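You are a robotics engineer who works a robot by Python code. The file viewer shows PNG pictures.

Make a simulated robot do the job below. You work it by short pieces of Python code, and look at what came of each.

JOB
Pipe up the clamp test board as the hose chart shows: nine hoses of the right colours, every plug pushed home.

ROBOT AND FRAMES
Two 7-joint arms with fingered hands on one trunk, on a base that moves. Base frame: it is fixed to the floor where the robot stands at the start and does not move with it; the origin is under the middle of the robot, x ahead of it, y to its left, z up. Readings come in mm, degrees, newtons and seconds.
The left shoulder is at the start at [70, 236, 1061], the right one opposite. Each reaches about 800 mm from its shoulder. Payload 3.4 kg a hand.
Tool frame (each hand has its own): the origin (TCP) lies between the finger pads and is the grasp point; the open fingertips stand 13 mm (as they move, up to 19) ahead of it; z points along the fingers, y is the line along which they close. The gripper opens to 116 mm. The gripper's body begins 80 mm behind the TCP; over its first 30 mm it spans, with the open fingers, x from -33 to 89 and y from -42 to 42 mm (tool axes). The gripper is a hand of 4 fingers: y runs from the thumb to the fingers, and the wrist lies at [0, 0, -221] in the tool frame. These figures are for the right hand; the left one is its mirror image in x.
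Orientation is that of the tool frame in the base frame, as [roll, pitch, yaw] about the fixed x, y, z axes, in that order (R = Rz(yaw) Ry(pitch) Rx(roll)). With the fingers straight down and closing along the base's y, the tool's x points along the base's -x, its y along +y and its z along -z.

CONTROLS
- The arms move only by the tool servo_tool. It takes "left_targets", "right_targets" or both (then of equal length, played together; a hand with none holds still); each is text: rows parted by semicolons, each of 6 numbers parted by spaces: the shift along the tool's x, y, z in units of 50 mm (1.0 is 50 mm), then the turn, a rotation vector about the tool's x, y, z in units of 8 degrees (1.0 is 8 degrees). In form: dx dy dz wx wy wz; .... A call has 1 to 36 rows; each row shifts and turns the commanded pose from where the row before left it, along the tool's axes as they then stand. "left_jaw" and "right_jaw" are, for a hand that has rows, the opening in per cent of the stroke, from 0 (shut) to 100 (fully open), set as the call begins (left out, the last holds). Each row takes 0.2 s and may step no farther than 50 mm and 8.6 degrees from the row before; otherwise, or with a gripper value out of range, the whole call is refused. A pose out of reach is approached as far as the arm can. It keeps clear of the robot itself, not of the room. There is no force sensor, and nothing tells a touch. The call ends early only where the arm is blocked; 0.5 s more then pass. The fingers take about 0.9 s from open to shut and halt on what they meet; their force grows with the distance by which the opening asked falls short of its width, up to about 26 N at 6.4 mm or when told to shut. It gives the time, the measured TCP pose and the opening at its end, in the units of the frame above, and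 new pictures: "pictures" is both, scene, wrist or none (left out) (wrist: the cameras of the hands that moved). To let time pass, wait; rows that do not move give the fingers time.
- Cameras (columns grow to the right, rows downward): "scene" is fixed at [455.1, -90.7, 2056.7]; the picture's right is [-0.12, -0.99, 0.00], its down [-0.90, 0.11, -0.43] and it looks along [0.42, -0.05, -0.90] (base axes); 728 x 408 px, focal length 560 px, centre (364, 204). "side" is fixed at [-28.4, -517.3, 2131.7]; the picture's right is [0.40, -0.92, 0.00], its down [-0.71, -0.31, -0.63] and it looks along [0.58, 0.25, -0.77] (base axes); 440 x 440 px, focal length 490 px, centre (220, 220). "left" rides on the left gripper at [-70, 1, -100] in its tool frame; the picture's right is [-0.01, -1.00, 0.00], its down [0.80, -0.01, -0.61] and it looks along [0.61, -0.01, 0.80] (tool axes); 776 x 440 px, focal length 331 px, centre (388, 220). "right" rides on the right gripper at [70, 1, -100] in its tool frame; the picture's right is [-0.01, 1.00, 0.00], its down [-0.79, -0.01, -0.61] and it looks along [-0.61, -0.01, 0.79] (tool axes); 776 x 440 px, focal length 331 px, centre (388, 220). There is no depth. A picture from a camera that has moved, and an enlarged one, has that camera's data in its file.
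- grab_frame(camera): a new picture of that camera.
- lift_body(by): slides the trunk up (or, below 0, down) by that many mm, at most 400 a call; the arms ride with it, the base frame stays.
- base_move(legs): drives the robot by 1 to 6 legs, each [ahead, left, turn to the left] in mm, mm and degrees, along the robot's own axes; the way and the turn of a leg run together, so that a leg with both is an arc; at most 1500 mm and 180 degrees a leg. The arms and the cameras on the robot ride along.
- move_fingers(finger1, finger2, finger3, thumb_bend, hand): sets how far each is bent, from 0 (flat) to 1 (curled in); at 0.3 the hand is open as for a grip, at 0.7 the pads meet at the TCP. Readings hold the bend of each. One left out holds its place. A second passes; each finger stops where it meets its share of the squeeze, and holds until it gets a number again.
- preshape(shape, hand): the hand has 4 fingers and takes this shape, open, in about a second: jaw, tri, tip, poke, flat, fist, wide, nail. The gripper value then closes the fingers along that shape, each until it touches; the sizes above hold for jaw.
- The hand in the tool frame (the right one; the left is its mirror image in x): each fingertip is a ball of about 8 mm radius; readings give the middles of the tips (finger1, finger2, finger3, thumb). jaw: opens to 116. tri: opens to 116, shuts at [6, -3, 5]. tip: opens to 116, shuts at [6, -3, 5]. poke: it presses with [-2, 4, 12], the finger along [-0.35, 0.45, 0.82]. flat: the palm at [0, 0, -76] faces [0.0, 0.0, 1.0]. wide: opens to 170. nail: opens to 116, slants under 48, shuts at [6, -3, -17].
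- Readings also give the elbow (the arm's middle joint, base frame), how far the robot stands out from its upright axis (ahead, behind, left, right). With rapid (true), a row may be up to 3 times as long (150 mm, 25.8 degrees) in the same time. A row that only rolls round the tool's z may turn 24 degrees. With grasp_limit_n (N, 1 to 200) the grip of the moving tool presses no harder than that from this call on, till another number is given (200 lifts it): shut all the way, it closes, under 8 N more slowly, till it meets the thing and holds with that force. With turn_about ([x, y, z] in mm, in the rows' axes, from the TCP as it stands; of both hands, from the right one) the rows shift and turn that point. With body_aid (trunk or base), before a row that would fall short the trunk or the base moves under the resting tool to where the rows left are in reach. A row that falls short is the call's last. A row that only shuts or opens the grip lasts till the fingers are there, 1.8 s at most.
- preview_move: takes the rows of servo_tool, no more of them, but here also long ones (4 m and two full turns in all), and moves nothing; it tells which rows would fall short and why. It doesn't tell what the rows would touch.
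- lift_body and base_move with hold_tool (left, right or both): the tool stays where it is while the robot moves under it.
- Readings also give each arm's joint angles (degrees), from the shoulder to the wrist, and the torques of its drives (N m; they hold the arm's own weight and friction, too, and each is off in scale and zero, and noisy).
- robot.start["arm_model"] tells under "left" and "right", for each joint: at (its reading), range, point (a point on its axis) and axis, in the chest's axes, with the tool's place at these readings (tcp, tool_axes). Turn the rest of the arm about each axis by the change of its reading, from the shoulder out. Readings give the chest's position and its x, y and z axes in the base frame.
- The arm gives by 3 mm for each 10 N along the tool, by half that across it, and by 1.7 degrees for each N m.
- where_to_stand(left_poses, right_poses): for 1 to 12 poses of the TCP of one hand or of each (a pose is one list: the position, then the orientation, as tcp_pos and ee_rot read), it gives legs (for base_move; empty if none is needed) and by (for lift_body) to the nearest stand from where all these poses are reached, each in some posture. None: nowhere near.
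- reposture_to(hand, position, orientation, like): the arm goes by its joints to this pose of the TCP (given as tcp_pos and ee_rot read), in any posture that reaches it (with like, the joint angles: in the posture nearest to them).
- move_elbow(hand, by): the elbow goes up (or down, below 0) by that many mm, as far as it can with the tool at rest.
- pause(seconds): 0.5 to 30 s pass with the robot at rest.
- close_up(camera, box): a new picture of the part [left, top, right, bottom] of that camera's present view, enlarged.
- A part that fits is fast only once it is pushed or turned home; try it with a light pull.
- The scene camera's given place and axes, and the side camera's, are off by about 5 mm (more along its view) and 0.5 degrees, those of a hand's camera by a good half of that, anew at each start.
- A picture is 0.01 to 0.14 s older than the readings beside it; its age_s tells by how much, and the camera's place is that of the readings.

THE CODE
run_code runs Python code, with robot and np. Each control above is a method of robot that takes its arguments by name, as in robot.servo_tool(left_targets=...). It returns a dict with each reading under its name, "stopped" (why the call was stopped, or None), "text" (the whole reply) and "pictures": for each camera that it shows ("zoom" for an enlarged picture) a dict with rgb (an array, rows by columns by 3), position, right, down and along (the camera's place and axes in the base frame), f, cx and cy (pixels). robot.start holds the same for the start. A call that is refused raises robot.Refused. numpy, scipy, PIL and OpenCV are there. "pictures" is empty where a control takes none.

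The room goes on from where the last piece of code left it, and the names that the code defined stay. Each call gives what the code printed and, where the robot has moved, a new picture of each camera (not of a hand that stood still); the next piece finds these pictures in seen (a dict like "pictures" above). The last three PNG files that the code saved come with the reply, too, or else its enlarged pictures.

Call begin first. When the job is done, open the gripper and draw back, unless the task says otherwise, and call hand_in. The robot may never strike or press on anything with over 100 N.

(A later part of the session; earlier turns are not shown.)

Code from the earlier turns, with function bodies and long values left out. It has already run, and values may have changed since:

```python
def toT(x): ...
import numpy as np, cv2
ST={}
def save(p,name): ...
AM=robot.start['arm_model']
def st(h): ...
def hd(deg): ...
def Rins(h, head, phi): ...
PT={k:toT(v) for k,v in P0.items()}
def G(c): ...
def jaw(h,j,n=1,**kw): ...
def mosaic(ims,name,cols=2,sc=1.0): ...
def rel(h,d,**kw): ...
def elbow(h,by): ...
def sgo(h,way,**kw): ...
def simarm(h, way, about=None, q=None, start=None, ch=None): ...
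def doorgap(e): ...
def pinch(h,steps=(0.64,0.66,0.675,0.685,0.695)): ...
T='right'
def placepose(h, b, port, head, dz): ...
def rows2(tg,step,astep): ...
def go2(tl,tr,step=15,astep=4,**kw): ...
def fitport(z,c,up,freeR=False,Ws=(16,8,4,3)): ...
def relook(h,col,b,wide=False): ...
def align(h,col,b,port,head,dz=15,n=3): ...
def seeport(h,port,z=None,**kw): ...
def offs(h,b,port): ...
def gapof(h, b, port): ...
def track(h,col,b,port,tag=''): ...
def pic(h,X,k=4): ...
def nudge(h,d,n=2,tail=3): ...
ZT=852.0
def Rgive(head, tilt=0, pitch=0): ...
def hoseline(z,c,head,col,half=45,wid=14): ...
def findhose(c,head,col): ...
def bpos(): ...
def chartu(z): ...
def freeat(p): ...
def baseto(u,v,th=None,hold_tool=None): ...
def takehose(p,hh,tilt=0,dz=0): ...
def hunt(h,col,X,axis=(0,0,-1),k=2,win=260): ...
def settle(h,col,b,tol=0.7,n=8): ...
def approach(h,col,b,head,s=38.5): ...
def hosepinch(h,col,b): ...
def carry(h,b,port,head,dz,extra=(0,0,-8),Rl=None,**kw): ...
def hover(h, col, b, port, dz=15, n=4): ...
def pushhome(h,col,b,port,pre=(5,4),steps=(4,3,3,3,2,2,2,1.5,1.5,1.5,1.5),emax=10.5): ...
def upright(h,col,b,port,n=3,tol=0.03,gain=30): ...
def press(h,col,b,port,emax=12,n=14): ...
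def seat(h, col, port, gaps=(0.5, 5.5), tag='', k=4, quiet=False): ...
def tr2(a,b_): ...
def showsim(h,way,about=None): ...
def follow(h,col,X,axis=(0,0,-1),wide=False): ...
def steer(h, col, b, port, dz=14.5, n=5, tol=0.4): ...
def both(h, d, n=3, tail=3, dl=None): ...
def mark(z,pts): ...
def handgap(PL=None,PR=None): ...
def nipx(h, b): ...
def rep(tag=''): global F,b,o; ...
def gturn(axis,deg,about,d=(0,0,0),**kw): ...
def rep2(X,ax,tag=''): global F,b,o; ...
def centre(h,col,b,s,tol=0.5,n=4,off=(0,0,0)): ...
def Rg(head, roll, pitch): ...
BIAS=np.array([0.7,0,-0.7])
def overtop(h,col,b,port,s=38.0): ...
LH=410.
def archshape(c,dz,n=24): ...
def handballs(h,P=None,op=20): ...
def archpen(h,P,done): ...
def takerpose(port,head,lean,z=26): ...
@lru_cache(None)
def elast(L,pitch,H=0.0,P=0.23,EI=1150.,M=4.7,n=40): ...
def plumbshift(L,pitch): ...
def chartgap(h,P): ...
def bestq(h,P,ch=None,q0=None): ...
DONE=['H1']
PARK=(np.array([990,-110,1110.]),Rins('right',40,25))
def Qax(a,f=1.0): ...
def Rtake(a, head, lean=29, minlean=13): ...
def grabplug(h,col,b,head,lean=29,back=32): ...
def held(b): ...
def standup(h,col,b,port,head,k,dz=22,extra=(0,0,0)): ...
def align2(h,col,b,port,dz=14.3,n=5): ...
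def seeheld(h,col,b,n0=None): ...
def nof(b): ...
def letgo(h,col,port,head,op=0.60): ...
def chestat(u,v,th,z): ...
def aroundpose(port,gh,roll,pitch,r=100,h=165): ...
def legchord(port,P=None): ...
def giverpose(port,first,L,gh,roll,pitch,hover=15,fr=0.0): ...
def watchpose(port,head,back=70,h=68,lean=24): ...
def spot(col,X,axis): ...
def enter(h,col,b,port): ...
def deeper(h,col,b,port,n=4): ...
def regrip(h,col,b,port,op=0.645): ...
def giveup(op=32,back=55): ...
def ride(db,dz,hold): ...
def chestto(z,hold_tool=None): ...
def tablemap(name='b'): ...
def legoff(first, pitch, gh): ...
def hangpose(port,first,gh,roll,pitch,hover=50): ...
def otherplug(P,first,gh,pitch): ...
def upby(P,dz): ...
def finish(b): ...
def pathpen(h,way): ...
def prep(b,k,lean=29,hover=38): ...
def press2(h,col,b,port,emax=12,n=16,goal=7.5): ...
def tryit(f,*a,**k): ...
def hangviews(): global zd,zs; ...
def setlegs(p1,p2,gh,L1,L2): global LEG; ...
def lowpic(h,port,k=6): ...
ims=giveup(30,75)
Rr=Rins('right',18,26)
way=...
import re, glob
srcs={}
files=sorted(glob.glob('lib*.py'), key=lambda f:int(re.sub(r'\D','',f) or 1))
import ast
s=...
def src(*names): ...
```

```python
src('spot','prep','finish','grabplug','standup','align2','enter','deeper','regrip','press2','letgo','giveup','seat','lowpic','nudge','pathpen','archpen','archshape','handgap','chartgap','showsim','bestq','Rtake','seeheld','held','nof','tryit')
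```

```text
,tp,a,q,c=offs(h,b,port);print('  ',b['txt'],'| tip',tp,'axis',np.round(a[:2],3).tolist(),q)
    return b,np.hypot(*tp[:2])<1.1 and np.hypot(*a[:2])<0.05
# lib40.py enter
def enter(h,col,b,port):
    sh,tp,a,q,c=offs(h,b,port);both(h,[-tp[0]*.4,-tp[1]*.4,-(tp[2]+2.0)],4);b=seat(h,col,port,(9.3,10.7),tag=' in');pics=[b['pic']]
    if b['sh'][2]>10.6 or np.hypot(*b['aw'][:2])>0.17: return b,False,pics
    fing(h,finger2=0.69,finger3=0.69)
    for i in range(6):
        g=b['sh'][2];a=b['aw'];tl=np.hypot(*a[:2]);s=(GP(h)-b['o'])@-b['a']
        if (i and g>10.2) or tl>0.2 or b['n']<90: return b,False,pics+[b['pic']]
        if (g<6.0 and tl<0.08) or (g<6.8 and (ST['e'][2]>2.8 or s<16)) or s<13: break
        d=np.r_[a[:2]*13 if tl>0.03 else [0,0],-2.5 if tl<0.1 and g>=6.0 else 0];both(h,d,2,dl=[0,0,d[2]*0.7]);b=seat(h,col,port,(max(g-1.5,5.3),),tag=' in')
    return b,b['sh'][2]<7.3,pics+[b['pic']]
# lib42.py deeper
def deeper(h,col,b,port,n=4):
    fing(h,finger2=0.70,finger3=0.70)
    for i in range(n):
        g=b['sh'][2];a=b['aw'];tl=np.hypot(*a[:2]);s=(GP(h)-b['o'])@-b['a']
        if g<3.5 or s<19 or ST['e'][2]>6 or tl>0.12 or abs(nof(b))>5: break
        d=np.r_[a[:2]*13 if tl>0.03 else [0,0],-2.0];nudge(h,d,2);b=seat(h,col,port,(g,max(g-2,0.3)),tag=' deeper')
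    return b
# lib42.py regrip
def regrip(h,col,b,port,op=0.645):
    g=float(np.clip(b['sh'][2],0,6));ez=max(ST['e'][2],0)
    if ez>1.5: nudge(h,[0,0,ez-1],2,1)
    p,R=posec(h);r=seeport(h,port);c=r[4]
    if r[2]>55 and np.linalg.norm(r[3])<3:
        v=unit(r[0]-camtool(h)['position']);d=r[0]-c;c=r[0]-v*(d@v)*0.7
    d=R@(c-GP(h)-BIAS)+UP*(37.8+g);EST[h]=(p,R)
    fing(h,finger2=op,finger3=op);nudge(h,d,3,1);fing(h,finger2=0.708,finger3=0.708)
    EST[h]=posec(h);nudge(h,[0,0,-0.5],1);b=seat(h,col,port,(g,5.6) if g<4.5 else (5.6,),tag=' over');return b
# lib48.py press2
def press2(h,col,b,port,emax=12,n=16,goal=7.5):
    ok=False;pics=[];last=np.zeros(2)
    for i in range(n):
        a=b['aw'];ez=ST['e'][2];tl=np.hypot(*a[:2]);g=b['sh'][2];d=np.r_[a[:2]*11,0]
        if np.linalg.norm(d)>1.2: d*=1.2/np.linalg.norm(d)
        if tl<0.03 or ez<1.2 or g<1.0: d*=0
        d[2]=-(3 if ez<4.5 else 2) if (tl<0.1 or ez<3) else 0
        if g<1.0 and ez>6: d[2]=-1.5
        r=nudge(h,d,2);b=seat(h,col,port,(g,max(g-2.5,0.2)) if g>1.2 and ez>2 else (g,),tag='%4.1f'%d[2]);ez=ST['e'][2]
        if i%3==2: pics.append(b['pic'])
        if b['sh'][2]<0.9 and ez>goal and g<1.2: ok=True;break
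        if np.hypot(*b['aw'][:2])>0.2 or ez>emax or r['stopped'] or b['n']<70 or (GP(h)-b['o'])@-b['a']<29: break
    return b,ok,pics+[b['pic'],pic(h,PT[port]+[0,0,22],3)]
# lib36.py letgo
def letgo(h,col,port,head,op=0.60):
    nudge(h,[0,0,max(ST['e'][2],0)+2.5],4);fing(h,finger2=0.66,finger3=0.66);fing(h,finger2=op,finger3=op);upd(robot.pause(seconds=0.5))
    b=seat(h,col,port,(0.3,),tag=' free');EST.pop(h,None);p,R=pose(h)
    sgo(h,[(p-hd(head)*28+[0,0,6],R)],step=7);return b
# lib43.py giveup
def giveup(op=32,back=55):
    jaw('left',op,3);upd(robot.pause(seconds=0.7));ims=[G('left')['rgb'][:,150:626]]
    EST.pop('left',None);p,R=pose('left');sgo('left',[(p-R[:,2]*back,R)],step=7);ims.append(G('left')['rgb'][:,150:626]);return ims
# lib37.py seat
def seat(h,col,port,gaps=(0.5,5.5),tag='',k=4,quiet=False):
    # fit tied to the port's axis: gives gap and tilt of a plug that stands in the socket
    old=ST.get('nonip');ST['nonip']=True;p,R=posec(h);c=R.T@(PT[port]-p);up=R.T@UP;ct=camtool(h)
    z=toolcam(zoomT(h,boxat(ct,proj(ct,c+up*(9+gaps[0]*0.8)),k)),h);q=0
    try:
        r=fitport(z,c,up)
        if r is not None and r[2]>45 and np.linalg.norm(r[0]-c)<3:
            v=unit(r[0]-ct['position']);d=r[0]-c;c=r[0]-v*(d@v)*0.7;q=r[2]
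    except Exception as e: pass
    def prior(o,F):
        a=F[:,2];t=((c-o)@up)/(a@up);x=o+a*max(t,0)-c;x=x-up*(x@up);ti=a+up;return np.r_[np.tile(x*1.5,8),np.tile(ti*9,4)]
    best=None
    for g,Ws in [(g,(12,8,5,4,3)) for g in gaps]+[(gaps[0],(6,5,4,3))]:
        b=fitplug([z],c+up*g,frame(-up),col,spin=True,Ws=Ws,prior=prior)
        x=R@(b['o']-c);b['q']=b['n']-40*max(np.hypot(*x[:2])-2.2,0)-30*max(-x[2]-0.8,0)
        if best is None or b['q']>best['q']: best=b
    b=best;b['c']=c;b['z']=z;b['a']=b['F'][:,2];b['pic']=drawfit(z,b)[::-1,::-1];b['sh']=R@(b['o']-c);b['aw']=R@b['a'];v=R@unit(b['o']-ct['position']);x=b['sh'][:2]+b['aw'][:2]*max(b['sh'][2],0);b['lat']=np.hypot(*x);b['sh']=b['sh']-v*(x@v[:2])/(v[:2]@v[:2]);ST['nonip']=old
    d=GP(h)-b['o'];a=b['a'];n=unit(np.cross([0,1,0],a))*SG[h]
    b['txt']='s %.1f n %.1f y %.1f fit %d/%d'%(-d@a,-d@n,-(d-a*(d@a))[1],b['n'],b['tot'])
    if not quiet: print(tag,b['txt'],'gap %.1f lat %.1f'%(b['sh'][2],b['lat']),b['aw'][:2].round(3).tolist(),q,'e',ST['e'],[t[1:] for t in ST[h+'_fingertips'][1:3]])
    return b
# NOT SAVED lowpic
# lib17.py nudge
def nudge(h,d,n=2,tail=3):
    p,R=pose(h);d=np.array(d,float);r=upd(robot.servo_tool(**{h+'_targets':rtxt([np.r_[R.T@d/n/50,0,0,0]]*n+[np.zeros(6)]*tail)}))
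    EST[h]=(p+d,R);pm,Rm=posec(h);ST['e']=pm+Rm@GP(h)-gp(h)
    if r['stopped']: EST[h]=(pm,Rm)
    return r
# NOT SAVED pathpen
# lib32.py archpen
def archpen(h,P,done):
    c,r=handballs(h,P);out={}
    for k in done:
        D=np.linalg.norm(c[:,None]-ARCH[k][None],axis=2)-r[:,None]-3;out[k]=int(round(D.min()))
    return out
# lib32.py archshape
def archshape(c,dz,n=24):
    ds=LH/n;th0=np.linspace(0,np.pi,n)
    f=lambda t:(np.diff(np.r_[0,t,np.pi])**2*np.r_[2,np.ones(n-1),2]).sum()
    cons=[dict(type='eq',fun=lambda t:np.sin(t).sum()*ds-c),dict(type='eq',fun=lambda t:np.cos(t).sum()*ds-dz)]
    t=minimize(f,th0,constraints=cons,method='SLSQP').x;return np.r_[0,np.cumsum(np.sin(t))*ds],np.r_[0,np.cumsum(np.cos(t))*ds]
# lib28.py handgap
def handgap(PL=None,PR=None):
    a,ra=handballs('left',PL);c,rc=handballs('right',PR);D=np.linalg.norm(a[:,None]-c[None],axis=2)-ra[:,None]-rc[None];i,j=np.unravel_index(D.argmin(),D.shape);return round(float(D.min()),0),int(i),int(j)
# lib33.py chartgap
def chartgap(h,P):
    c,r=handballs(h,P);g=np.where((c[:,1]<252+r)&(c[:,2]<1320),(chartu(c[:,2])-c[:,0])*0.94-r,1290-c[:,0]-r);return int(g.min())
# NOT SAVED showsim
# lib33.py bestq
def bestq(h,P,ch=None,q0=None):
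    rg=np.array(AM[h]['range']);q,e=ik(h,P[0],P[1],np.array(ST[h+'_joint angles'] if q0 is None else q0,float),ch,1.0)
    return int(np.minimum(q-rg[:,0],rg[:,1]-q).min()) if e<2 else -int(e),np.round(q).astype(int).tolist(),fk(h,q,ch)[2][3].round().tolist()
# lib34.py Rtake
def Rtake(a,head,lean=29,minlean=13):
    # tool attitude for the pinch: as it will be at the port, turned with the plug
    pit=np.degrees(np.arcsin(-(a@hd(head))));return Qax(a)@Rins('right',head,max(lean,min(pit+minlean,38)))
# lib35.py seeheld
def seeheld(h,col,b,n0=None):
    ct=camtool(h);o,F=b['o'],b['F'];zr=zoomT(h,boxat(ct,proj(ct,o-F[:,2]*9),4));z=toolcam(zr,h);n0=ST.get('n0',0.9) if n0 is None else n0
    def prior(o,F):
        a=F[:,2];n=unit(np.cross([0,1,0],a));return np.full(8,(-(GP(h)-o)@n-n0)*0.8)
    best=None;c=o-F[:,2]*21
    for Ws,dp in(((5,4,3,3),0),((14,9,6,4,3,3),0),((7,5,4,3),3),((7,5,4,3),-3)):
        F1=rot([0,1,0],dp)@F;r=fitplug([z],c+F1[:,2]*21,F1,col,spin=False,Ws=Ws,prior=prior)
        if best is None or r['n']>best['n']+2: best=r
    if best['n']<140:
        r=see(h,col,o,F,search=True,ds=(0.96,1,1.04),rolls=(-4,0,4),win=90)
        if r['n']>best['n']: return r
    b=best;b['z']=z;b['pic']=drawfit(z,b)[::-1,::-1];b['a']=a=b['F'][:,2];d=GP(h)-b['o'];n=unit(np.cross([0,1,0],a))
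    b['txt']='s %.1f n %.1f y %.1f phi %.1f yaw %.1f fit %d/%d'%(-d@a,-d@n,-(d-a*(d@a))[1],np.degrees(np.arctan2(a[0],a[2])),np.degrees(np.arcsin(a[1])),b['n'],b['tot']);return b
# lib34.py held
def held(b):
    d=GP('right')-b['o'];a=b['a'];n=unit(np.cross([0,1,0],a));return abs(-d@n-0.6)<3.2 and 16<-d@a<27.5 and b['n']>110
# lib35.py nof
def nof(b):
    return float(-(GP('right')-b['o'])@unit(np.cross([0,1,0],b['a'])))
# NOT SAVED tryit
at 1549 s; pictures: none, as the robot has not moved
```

```python
src('spot','prep','finish','grabplug','standup','align2','follow','hunt','both','offs','Qax','handballs','Rgive','Rpick','Rzc','simarm','doorgap','tr2','hand','Zat','chestat','chartu')
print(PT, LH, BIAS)
```

```text
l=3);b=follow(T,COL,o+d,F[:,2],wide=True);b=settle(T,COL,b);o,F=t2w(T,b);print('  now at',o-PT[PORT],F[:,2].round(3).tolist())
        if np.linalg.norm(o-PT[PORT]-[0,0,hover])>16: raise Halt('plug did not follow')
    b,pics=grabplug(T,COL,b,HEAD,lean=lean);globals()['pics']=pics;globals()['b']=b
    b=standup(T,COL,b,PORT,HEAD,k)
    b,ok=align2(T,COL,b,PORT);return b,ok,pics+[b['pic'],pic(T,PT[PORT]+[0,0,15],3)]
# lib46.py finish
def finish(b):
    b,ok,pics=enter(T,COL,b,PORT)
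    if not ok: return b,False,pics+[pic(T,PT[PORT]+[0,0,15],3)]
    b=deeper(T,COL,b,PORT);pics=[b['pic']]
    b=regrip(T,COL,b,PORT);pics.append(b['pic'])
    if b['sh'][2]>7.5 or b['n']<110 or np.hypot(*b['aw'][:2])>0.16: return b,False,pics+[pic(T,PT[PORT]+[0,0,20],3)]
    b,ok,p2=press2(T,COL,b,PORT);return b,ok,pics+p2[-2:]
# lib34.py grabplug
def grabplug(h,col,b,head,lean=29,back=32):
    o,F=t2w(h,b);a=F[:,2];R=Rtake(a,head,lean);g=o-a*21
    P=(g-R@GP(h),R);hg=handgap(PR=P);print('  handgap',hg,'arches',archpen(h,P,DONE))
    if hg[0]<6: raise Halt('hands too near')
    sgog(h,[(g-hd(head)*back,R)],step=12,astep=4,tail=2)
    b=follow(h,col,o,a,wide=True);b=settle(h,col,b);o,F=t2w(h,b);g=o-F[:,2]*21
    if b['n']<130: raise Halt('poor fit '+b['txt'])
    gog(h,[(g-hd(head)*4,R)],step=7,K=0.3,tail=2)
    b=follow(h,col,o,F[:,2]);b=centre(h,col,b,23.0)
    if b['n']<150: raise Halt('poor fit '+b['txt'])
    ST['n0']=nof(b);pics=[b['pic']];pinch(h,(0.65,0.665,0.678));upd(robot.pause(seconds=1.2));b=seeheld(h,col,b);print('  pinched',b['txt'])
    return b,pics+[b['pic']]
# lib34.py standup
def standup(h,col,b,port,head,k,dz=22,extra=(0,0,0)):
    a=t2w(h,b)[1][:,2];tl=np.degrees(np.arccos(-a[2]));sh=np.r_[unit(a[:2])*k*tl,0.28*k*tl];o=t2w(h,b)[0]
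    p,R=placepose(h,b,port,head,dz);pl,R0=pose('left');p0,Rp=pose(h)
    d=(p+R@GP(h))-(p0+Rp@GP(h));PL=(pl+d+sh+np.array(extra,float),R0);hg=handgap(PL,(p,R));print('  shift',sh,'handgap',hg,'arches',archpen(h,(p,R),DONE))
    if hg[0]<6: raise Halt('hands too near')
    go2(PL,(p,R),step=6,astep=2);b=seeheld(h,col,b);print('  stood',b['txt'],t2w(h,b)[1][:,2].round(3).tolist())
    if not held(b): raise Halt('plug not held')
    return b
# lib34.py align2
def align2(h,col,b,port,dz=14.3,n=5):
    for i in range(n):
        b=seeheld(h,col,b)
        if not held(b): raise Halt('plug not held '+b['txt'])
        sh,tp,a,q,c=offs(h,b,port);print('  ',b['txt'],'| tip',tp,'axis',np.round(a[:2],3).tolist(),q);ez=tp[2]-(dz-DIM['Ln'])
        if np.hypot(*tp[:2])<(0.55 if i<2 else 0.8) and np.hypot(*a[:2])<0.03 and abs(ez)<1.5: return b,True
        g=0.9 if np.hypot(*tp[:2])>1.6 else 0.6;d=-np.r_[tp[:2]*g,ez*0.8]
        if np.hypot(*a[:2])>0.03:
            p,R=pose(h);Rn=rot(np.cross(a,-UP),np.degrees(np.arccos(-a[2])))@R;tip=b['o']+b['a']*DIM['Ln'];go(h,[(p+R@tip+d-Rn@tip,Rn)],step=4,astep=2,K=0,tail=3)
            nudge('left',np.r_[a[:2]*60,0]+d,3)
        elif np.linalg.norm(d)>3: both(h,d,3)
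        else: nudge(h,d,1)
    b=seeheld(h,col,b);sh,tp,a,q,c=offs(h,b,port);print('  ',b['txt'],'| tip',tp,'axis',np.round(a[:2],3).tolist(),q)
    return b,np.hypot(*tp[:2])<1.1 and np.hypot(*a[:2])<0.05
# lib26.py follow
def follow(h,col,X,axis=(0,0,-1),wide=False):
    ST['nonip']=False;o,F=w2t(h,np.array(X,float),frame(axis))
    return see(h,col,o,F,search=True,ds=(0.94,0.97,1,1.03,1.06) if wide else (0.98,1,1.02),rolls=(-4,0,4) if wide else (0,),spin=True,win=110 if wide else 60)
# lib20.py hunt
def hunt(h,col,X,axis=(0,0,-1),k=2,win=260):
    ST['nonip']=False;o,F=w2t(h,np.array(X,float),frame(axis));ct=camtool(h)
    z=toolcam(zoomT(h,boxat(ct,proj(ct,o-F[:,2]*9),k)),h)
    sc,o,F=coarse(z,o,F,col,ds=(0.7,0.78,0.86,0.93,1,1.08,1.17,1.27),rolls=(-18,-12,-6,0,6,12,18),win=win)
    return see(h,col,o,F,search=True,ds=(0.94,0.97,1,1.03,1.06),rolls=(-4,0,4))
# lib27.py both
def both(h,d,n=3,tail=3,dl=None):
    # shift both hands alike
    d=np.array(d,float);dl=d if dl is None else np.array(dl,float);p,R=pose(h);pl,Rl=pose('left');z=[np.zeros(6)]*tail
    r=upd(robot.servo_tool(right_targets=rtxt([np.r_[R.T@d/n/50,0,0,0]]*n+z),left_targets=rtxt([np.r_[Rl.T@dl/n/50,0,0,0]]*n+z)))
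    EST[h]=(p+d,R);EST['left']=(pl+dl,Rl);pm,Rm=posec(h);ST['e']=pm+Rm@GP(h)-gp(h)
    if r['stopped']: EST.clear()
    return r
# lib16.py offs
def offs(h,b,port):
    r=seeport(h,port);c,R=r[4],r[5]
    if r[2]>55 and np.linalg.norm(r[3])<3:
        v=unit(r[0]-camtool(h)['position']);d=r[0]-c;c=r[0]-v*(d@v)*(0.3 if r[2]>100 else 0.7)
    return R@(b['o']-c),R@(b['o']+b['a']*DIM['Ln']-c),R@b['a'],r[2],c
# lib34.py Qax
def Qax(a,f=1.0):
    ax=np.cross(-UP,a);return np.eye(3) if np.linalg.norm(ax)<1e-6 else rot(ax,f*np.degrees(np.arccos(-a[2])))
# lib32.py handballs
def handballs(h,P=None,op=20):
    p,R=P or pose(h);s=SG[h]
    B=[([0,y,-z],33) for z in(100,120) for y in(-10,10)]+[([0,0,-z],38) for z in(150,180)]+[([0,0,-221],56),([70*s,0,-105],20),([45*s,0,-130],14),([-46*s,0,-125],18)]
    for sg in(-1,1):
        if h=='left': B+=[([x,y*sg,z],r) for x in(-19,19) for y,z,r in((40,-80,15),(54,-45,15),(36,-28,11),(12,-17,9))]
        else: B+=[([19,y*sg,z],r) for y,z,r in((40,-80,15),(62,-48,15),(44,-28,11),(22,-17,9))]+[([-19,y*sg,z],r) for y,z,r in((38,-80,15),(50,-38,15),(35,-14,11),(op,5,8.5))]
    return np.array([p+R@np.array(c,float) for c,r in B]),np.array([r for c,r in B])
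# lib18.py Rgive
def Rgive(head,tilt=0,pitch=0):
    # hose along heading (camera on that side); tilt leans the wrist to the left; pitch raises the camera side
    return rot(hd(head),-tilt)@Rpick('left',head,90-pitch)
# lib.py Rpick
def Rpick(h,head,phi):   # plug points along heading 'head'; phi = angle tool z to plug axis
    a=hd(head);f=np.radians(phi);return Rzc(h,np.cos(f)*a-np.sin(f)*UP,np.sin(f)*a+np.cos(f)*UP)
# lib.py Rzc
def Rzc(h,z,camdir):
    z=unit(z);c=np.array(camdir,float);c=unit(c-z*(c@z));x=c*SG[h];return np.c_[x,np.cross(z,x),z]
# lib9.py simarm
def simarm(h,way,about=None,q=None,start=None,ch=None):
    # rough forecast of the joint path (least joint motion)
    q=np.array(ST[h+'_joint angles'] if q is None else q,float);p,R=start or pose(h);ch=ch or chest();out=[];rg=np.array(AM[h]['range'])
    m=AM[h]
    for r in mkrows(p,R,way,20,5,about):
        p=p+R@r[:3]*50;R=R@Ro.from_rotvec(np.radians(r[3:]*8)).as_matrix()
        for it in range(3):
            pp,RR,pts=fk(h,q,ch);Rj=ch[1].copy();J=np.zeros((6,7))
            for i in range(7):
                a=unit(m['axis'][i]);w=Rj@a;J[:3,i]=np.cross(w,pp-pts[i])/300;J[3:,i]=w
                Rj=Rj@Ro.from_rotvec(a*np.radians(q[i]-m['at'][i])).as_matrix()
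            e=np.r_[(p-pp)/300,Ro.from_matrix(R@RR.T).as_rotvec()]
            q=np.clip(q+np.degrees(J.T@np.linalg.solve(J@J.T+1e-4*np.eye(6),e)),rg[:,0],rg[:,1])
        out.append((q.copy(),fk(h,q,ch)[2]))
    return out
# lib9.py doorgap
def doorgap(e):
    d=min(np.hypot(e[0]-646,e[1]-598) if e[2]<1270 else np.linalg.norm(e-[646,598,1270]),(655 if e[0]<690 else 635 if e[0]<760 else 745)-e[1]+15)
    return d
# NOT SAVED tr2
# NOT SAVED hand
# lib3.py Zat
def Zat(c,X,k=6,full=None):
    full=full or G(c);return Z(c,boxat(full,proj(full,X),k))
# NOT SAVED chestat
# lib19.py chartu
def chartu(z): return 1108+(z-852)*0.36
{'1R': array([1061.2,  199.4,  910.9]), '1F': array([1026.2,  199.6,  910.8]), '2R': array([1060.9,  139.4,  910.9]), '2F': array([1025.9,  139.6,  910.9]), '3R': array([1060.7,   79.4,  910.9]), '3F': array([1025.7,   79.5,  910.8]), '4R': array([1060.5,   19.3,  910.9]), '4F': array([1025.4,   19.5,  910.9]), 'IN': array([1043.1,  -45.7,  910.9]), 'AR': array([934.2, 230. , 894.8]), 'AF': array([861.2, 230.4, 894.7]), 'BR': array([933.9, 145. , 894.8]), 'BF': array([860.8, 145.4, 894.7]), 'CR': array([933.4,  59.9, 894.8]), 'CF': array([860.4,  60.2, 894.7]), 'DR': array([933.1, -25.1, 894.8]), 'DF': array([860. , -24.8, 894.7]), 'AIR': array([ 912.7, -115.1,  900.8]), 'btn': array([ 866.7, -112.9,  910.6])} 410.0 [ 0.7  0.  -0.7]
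at 1549 s; pictures: none, as the robot has not moved
```

```python
tablemap('b'); st('left'); st('right'); print(bpos(), ST['chest position']); save(G('scene'),'a'); save(G('side'),'c')
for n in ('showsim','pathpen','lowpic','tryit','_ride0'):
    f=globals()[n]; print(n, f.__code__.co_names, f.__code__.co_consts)
```

```text
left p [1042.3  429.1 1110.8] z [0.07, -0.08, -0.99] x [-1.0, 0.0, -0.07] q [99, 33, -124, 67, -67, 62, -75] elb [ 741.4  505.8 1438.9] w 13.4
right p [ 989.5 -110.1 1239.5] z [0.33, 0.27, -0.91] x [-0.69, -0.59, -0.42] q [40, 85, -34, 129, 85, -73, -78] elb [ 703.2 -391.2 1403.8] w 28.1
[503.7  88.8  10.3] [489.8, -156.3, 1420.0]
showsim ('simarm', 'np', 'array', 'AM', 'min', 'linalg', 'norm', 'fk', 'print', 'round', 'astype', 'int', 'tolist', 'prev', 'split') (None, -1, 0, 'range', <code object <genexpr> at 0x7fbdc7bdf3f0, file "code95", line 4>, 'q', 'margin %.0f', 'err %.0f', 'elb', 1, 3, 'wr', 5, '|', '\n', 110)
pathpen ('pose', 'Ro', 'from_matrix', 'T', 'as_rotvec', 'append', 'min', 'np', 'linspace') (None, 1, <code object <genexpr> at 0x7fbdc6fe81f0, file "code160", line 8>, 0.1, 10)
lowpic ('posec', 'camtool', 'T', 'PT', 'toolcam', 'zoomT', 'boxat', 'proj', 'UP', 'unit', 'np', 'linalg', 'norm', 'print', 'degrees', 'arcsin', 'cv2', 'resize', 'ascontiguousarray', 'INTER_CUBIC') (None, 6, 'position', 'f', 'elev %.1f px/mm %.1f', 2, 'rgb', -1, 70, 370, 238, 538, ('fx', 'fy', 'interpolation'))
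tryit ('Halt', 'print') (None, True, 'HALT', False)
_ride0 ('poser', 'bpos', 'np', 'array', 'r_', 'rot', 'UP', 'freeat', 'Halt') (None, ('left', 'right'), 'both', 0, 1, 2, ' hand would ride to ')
at 1549 s; pictures: b.png, a.png, c.png
```

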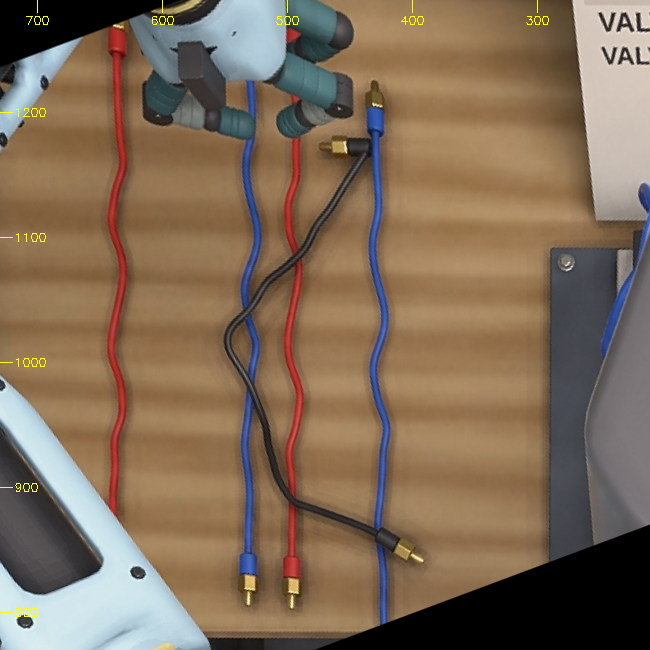

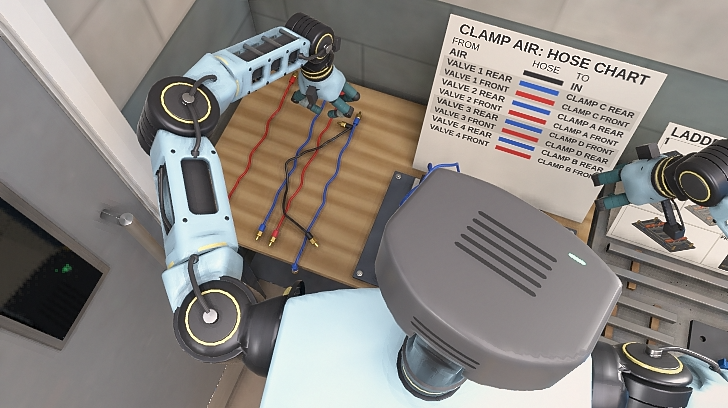

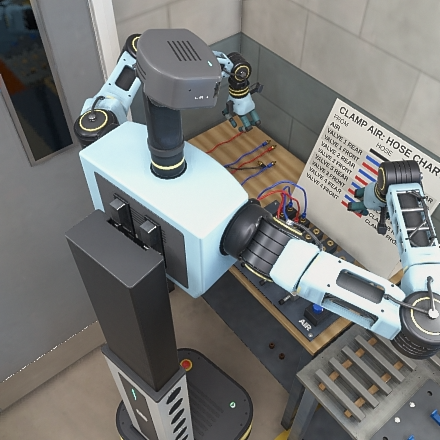

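```python
src('spot','prep','ik','iks','fk')
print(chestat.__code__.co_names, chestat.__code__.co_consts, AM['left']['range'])
for th in (10,0,-10,-20):
  for z in (1150,1200,1250,1300):
    for roll in (0,-12):
        ch=chestat(505,88,th,z)
        P=(np.array([1027,637,ZT-8.5]),Rg(0,roll,0))
        r=bestq('left',P,ch)
        print(th,z,roll,r,'door',round(doorgap(np.array(r[2]))))
```

```text
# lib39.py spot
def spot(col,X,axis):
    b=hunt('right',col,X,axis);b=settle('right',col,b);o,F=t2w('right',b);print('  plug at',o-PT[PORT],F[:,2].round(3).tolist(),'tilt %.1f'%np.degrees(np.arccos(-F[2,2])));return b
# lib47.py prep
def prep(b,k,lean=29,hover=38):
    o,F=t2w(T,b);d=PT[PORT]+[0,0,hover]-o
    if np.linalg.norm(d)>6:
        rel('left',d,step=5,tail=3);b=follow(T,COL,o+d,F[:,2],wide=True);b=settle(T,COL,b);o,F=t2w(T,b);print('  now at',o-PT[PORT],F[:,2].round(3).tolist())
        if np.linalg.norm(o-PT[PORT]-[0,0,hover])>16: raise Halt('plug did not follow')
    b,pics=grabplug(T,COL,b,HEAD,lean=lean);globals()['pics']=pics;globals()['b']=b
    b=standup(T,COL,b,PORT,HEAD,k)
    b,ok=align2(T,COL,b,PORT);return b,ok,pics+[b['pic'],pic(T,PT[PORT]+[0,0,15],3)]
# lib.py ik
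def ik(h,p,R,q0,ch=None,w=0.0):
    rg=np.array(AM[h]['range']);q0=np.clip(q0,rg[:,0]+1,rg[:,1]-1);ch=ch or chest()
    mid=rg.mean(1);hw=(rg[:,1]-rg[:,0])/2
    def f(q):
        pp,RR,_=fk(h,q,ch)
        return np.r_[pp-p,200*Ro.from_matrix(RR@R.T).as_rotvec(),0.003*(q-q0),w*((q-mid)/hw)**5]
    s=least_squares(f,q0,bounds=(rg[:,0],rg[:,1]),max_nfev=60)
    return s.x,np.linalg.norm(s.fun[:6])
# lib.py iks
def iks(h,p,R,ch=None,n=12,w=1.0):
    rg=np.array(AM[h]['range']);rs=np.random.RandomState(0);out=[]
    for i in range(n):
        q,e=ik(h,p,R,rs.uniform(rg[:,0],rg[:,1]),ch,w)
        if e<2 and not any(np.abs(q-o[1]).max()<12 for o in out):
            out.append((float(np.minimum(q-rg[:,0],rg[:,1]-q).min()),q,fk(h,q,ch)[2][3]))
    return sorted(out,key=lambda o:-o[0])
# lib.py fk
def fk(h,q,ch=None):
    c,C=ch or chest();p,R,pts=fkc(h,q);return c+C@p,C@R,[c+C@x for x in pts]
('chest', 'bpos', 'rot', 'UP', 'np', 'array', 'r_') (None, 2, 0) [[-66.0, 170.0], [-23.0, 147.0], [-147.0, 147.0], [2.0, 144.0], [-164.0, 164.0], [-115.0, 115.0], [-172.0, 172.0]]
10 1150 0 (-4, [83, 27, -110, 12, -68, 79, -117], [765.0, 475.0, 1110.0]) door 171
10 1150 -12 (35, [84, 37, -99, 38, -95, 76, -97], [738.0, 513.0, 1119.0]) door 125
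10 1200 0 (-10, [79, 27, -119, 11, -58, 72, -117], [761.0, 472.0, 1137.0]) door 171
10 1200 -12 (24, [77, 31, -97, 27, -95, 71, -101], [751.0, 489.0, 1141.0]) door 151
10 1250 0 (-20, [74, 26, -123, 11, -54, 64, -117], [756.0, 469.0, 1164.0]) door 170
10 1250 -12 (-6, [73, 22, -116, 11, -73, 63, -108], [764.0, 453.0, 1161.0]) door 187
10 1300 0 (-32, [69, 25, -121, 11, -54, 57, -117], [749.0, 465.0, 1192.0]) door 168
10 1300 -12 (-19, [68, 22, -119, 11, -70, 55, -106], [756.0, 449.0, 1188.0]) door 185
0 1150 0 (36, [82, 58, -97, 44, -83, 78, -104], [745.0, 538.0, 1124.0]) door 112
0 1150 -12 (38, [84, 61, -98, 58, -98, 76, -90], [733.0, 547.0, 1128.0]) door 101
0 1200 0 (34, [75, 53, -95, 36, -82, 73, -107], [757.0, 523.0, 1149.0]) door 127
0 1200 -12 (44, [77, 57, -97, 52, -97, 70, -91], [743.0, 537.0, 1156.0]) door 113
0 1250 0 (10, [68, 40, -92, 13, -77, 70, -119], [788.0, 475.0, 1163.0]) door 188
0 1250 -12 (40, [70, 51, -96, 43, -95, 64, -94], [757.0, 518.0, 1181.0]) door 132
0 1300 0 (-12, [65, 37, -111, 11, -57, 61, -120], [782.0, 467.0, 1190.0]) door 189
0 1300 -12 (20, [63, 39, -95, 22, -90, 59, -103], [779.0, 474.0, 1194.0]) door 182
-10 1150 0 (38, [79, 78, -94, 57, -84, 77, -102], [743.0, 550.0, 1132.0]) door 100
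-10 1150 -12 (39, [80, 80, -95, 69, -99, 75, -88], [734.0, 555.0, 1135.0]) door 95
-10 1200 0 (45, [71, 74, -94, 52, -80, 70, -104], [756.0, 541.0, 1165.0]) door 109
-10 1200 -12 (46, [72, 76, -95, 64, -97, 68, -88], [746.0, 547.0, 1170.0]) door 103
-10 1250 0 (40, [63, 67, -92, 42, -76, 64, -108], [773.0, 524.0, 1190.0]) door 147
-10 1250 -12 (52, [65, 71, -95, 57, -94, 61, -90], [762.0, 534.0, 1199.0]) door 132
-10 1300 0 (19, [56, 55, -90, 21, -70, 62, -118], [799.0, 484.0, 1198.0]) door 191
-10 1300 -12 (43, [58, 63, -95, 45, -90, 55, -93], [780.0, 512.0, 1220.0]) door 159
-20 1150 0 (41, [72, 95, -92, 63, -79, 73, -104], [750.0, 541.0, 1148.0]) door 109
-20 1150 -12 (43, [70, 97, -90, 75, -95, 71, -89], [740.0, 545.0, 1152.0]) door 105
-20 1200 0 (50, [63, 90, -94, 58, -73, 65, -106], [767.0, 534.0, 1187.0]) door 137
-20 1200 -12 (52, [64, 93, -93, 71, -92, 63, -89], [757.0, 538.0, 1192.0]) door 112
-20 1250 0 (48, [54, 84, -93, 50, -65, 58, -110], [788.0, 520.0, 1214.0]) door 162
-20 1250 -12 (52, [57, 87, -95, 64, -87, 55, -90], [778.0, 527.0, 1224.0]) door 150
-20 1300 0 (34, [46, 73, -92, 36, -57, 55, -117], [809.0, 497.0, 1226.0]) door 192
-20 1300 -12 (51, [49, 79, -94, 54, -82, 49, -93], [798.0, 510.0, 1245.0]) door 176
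at 1549 s; pictures: none, as the robot has not moved
```

```python
baseto(503,88,-10,hold_tool='both'); st('left'); st('right')
showsim('left',[([1027,600,1080],Rg(0,0,4))])
```

```text
base [502.3  86.8] -10.3 chest z 1420.8
left p [1042.6  427.3 1110.9] z [0.07, -0.08, -0.99] x [-1.0, 0.0, -0.07] q [112, 73, -133, 92, -81, 63, -66] elb [ 758.9  539.1 1442. ] w 13.4
right p [ 989.1 -107.9 1240.3] z [0.33, 0.27, -0.9] x [-0.7, -0.58, -0.43] q [58, 41, -48, 109, 70, -90, -85] elb [ 698.4 -352.9 1322.3] w 28.1
left q [108, 79, -135, 70, -77, 61, -93] margin 12 err 0 elb [ 735.  559. 1422.] wr [1011.  600. 1301.] | every row is in reach
at 1553 s; pictures: scene, side
```

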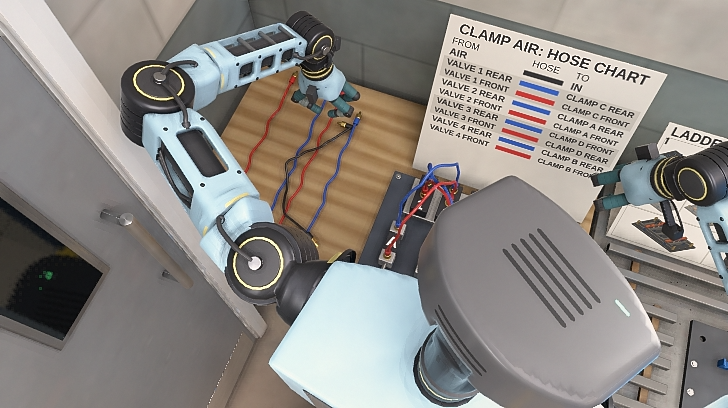

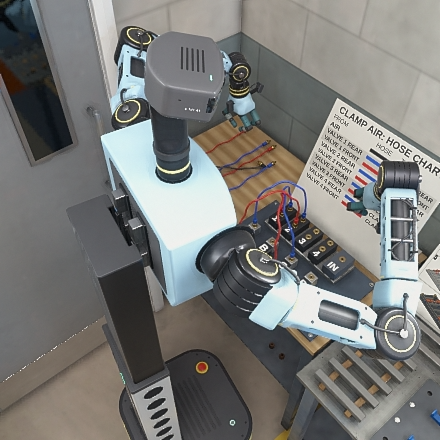

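```python
sgo('left',[([1027,600,1100],Rg(0,0,4))]); st('left')
ch=chestat(*bpos(),1260)
showsim('left',[([1027,637,1100],Rg(0,0,4))])
s=simarm('left',[(np.array([1027,637,1100.]),Rg(0,0,4)),(np.array([1027,637,1010.]),Rg(0,0,4))]);print(s[-1][0].round(),s[-1][1][3]-[0,0,160],doorgap(s[-1][1][3]-[0,0,160]), doorgap(toT(ST['left_elbow'])-[0,0,160]))
```

```text
Traceback (most recent call last):
  File "code187", line 1, in <module>
    sgo('left',[([1027,600,1100],Rg(0,0,4))]); st('left')
    ~~~^^^^^^^^^^^^^^^^^^^^^^^^^^^^^^^^^^^^^^
Halt: elbow near door: [ 727.1  562.2 1425.2]
at 1553 s; pictures: scene, side
```

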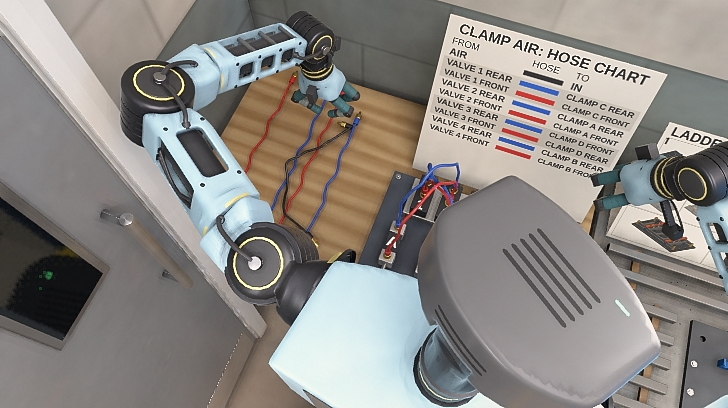

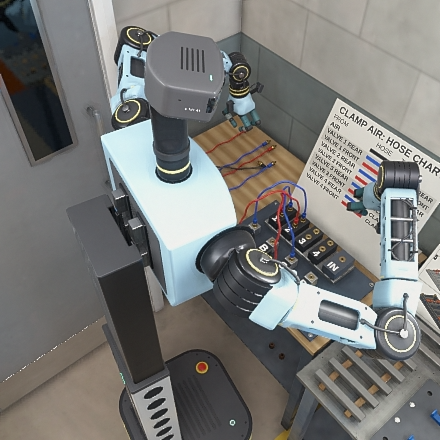

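```python
sgo('left',[([1035,440,1065],Rg(0,0,4))]); st('left')
chestto(1290,hold_tool='right'); st('left'); st('right')
showsim('left',[([1027,637,925],Rg(0,0,4))])
s=simarm('left',[(np.array([1027,637,925.]),Rg(0,0,4))]);print([round(doorgap(x[1][3])) for x in s])
```

```text
left p [1035.4  441.6 1065. ] z [0.07, 0.0, -1.0] x [-1.0, 0.0, -0.07] q [104, 72, -130, 92, -88, 59, -62] elb [ 762.2  538.9 1423. ] w 13.4
left p [1034.3  441.3  938.8] z [0.07, -0.0, -1.0] x [-1.0, 0.0, -0.07] q [105, 72, -132, 92, -88, 59, -62] elb [ 760.8  538.9 1300.4] w 13.4
right p [ 988.6 -108.  1240. ] z [0.33, 0.27, -0.91] x [-0.7, -0.58, -0.42] q [76, 34, -43, 101, 79, -105, -82] elb [ 736.8 -332.  1249.4] w 28.1
left q [96, 75, -130, 57, -67, 58, -104] margin 15 err 0 elb [ 752.  547. 1279.] wr [1011.  637. 1146.] | every row is in reach
[107, 103, 101, 99, 98, 97, 97, 98, 100, 103]
at 1557 s; pictures: scene, left, side
```

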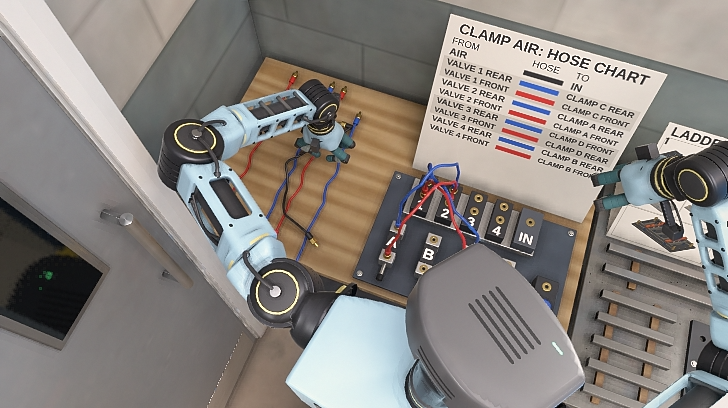

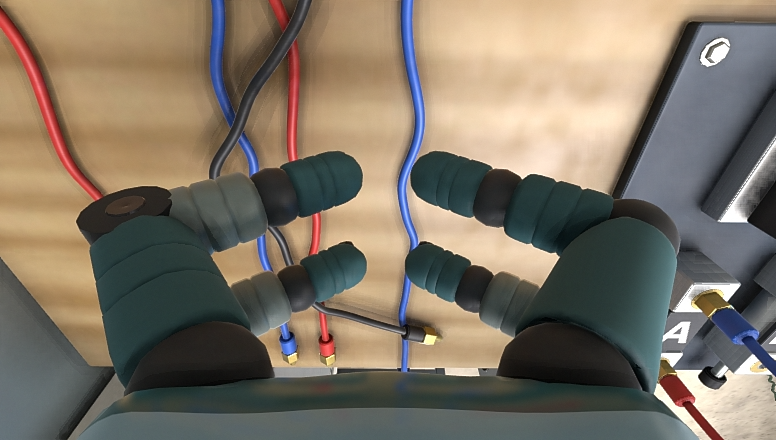

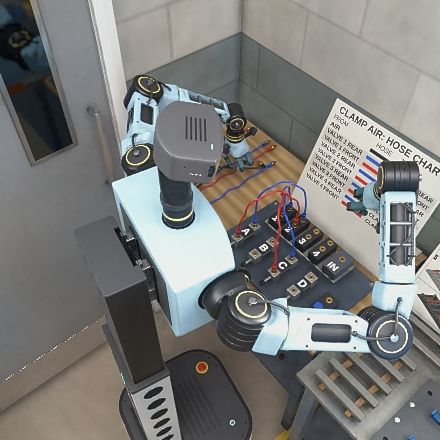

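```python
elbow('left',20); chestto(1265,hold_tool='both'); st('left')
s=simarm('left',[(np.array([1027,637,925.]),Rg(0,0,4))]);print([round(doorgap(x[1][3])) for x in s])
COL='red'
if tryit(sgo,'left',[([1027,637,925],Rg(0,0,4))]):
    st('left'); p,hh,n,im=findhose([1027,637],0,COL); print(p,hh,n); save(im,'a'); tablemap('b')
```

```text
left p [1034.   441.3  938.7] z [0.07, -0.0, -1.0] x [-1.0, 0.0, -0.07] q [116, 72, -140, 94, -85, 60, -62] elb [ 758.7  543.1 1293. ] w 13.4
[106, 102, 99, 97, 96, 95, 95, 96, 98, 101]
HALT elbow near door: [ 736.   554.8 1275.8]
at 1558 s; pictures: scene, side
```

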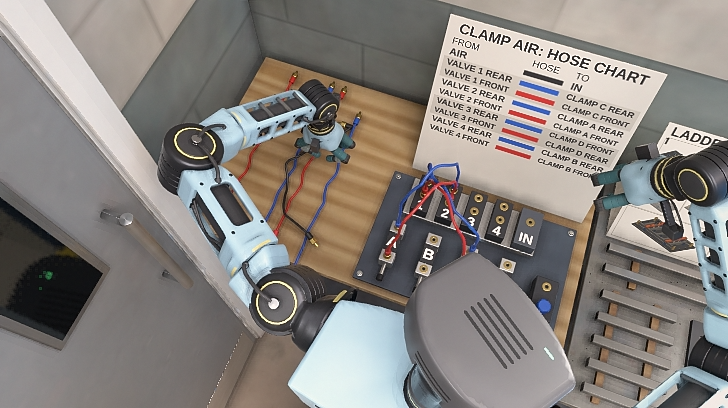

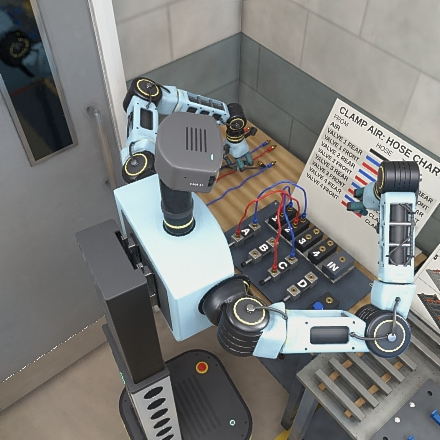

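```python
baseto(500,62,None,hold_tool='both'); st('left')
s=simarm('left',[(np.array([1027,637,925.]),Rg(0,0,4))]);print([round(doorgap(x[1][3])) for x in s])
print(bestq('left',(np.array([1027,637,ZT-8.5]),Rg(0,0,0))))
if tryit(sgo,'left',[([1027,637,925],Rg(0,0,4))]):
    st('left'); p,hh,n,im=findhose([1027,637],0,COL); print(p,hh,n); save(im,'a'); tablemap('b')
```

```text
base [500.1  62.7] -10.2 chest z 1265.0
left p [1035.   440.7  938. ] z [0.07, -0.0, -1.0] x [-1.0, 0.0, -0.07] q [115, 74, -140, 91, -84, 61, -66] elb [ 748.6  519.6 1286.2] w 13.4
[126, 121, 117, 114, 113, 113, 115, 119, 126, 130]
(15, [60, 55, -90, 17, -70, 67, -122], [802.0, 464.0, 1175.0])
left p [1025.8  637.7  924.8] z [0.07, -0.0, -1.0] x [-1.0, 0.0, -0.07] q [98, 76, -128, 54, -68, 63, -108] elb [ 744.2  524.9 1255.7] w 13.4
[1027.   638.9  855. ] -8.390805497046532 31
at 1563 s; pictures: scene, left, side, a.png, b.png
```

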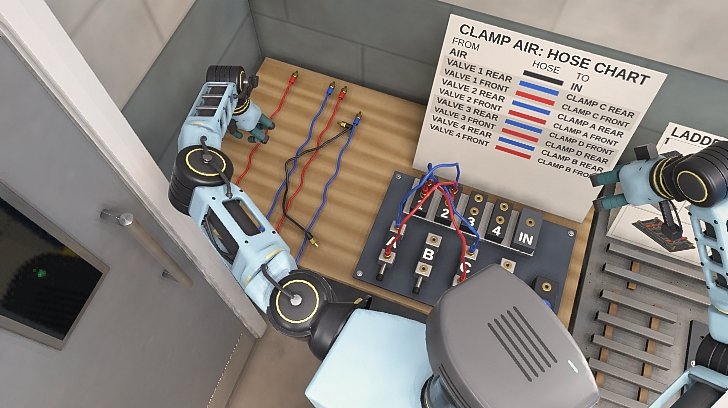

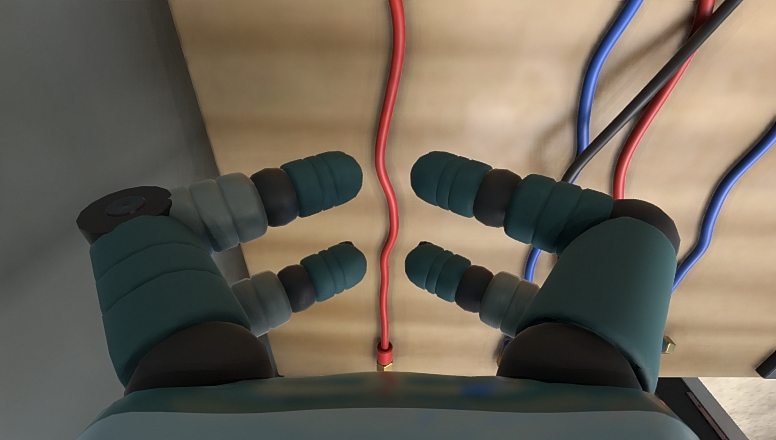

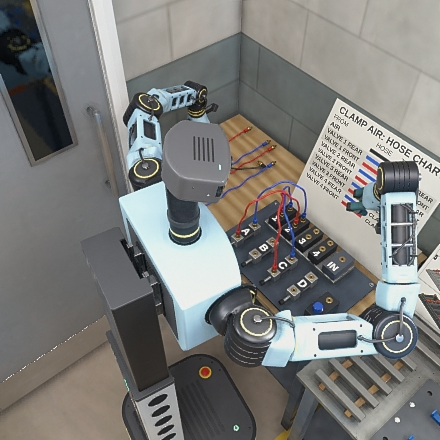

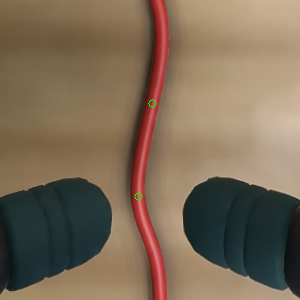

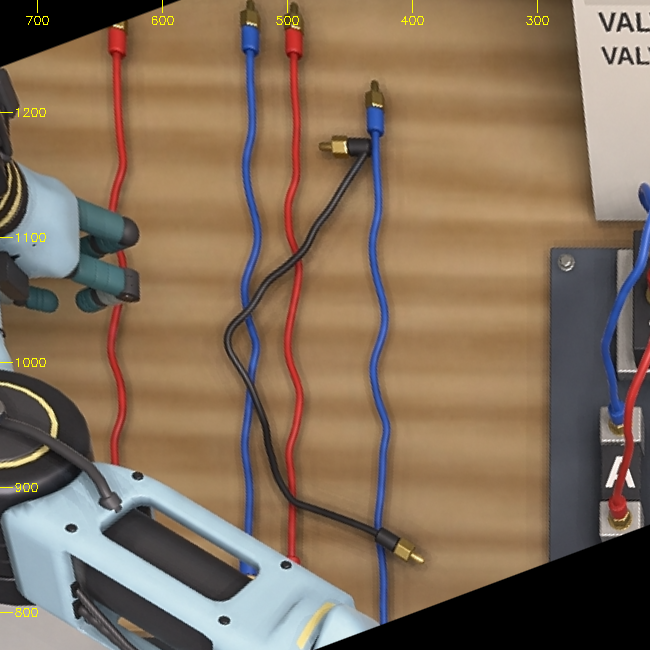

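```python
chestto(1240,hold_tool='both'); st('left')
p,hh,n,im=findhose([1027,638],0,COL); print(p,hh,n)
showsim('left',[([1027,639,ZT-8.5],Rgive(hh,0))])
ims=takehose(p,hh,0,0); mosaic(ims,'a'); st('left')
```

```text
left p [1025.9  637.   924.3] z [0.07, -0.0, -1.0] x [-1.0, 0.0, -0.07] q [102, 78, -128, 56, -72, 66, -107] elb [ 735.9  529.6 1239.5] w 13.4
[1027.   637.7  855. ] -7.716173797026471 31
left q [76, 61, -125, 30, -50, 63, -127] margin 19 err 0 elb [ 795.  484. 1188.] wr [1027.  639. 1065.] | every row is in reach
down e [ 0.2  0.2 -1. ]
[[-18.5, 6.1, -16.6], [19.1, 7.5, -16.5], [18.5, -6.6, -17.4], [-18.5, -6.3, -17.1]]
[[-18.5, 6.1, -16.6], [19.1, 7.5, -16.5], [18.5, -6.6, -17.4], [-18.5, -6.3, -17.1]]
left p [1026.6  637.6  875.5] z [0.0, 0.0, -1.0] x [-0.99, 0.13, -0.0] q [87, 69, -125, 42, -61, 65, -120] elb [ 772.   508.2 1213.2] w 0.1
at 1570 s; pictures: scene, left, side, a.png
```

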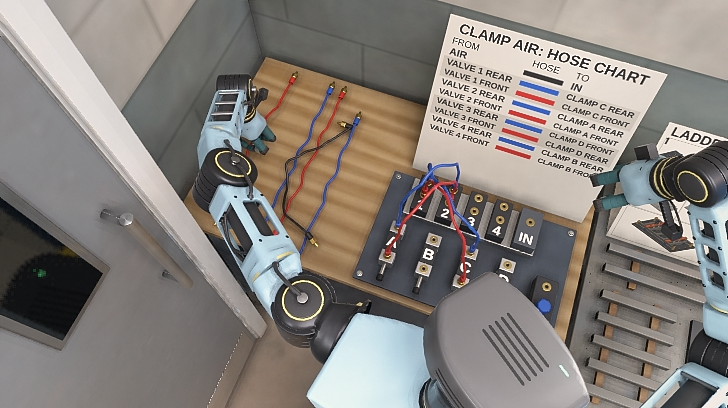

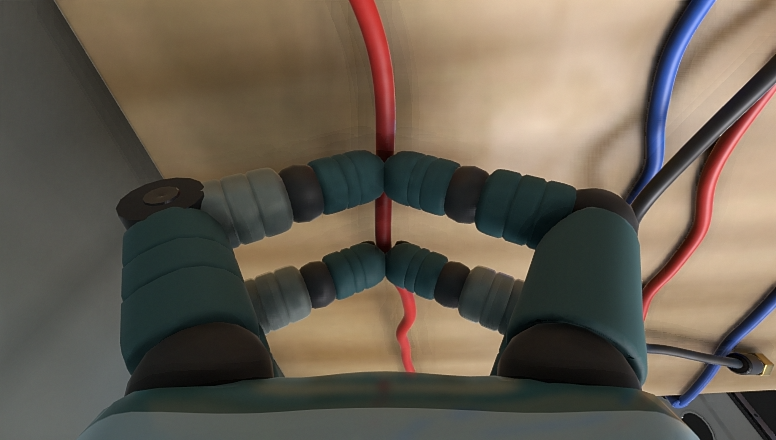

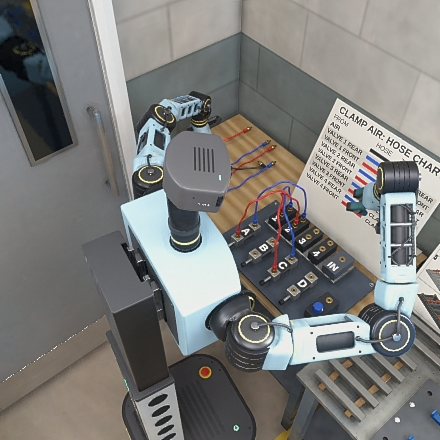

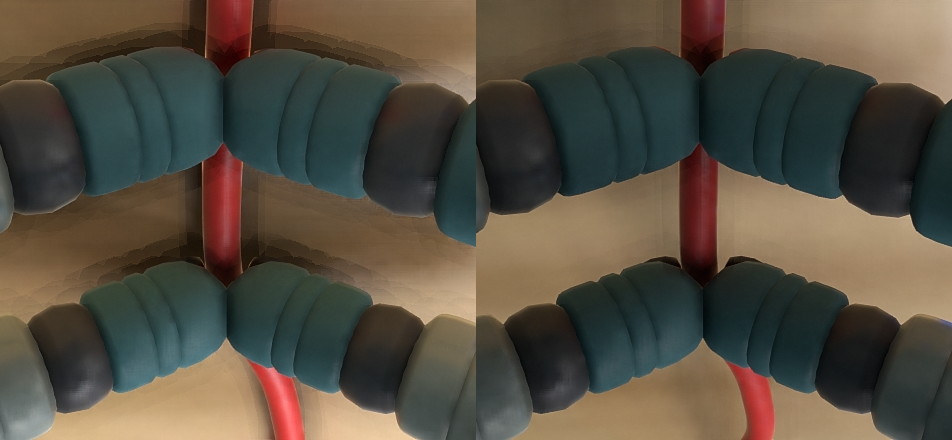

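```python
chestto(1420,hold_tool='right'); st('left'); st('right')
LEG=[((86,-4,-175),212),((-92,3,-116),160)]
PLs={'3F':hangpose('3F',True,12,35,0,38),'DR':hangpose('DR',False,49,30,6,38),'3R':hangpose('3R',True,12,35,0,38),'DF':hangpose('DF',False,28,30,6,38)}
PRs={'3F':takerpose('3F',87,29),'DR':takerpose('DR',50,29),'3R':takerpose('3R',85,29),'DF':takerpose('DF',38,29)}
for k in PLs: print(k,PLs[k][0],handgap(PLs[k],PRs[k]),archpen('left',PLs[k],DONE),archpen('right',PRs[k],DONE))
for bs in ((503,88,10),(503,50,0),(503,20,0),(503,40,-10),(503,0,10),(503,-30,10),(503,40,20)):
    ch=chestat(*bs,1420)
    print(bs,[(k,bestq('left',PLs[k],ch)[0],bestq('right',PRs[k],ch)[0]) for k in PLs])
```

```text
left p [1027.1  637.3 1057.4] z [0.0, 0.0, -1.0] x [-0.99, 0.13, -0.0] q [86, 68, -124, 42, -61, 65, -120] elb [ 776.8  505.6 1395.6] w 0.1
right p [ 989.5 -108.1 1239.2] z [0.33, 0.27, -0.91] x [-0.7, -0.58, -0.43] q [59, 37, -50, 109, 67, -90, -82] elb [ 707.2 -363.  1319.1] w 28.1
3F [ 918.    54.  1142.4] (69.0, 12, 6) {'H1': 66, 'H2': 53, 'H3': 89, 'H4': 68} {'H1': 23, 'H2': 87, 'H3': 51, 'H4': 51}
DR [1016.2   56.6 1073.3] (113.0, 25, 9) {'H1': -11, 'H2': 15, 'H3': 51, 'H4': 32} {'H1': 62, 'H2': 55, 'H3': 198, 'H4': 176}
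3R [ 953.    53.8 1142.5] (66.0, 12, 6) {'H1': 50, 'H2': 52, 'H3': 71, 'H4': 62} {'H1': 51, 'H2': 108, 'H3': 50, 'H4': 49}
DF [ 966.9   21.7 1073.3] (113.0, 25, 9) {'H1': 4, 'H2': 15, 'H3': 86, 'H4': 62} {'H1': 99, 'H2': 56, 'H3': 241, 'H4': 216}
(503, 88, 10) [('3F', 40, 26), ('DR', 28, 37), ('3R', 41, 21), ('DF', 29, 25)]
(503, 50, 0) [('3F', 26, 20), ('DR', 31, 45), ('3R', 34, 9), ('DF', 35, 31)]
(503, 20, 0) [('3F', 24, 21), ('DR', 31, 46), ('3R', 32, 4), ('DF', 36, 33)]
(503, 40, -10) [('3F', 15, -6), ('DR', 26, 51), ('3R', 23, -25), ('DF', 28, 38)]
(503, 0, 10) [('3F', 33, 33), ('DR', 37, 40), ('3R', 42, 26), ('DF', 43, 29)]
(503, -30, 10) [('3F', 32, 34), ('DR', 37, 42), ('3R', 41, 26), ('DF', 42, 32)]
(503, 40, 20) [('3F', 39, 37), ('DR', 22, 32), ('3R', 34, 32), ('DF', 25, 22)]
at 1575 s; pictures: scene, left, side
```

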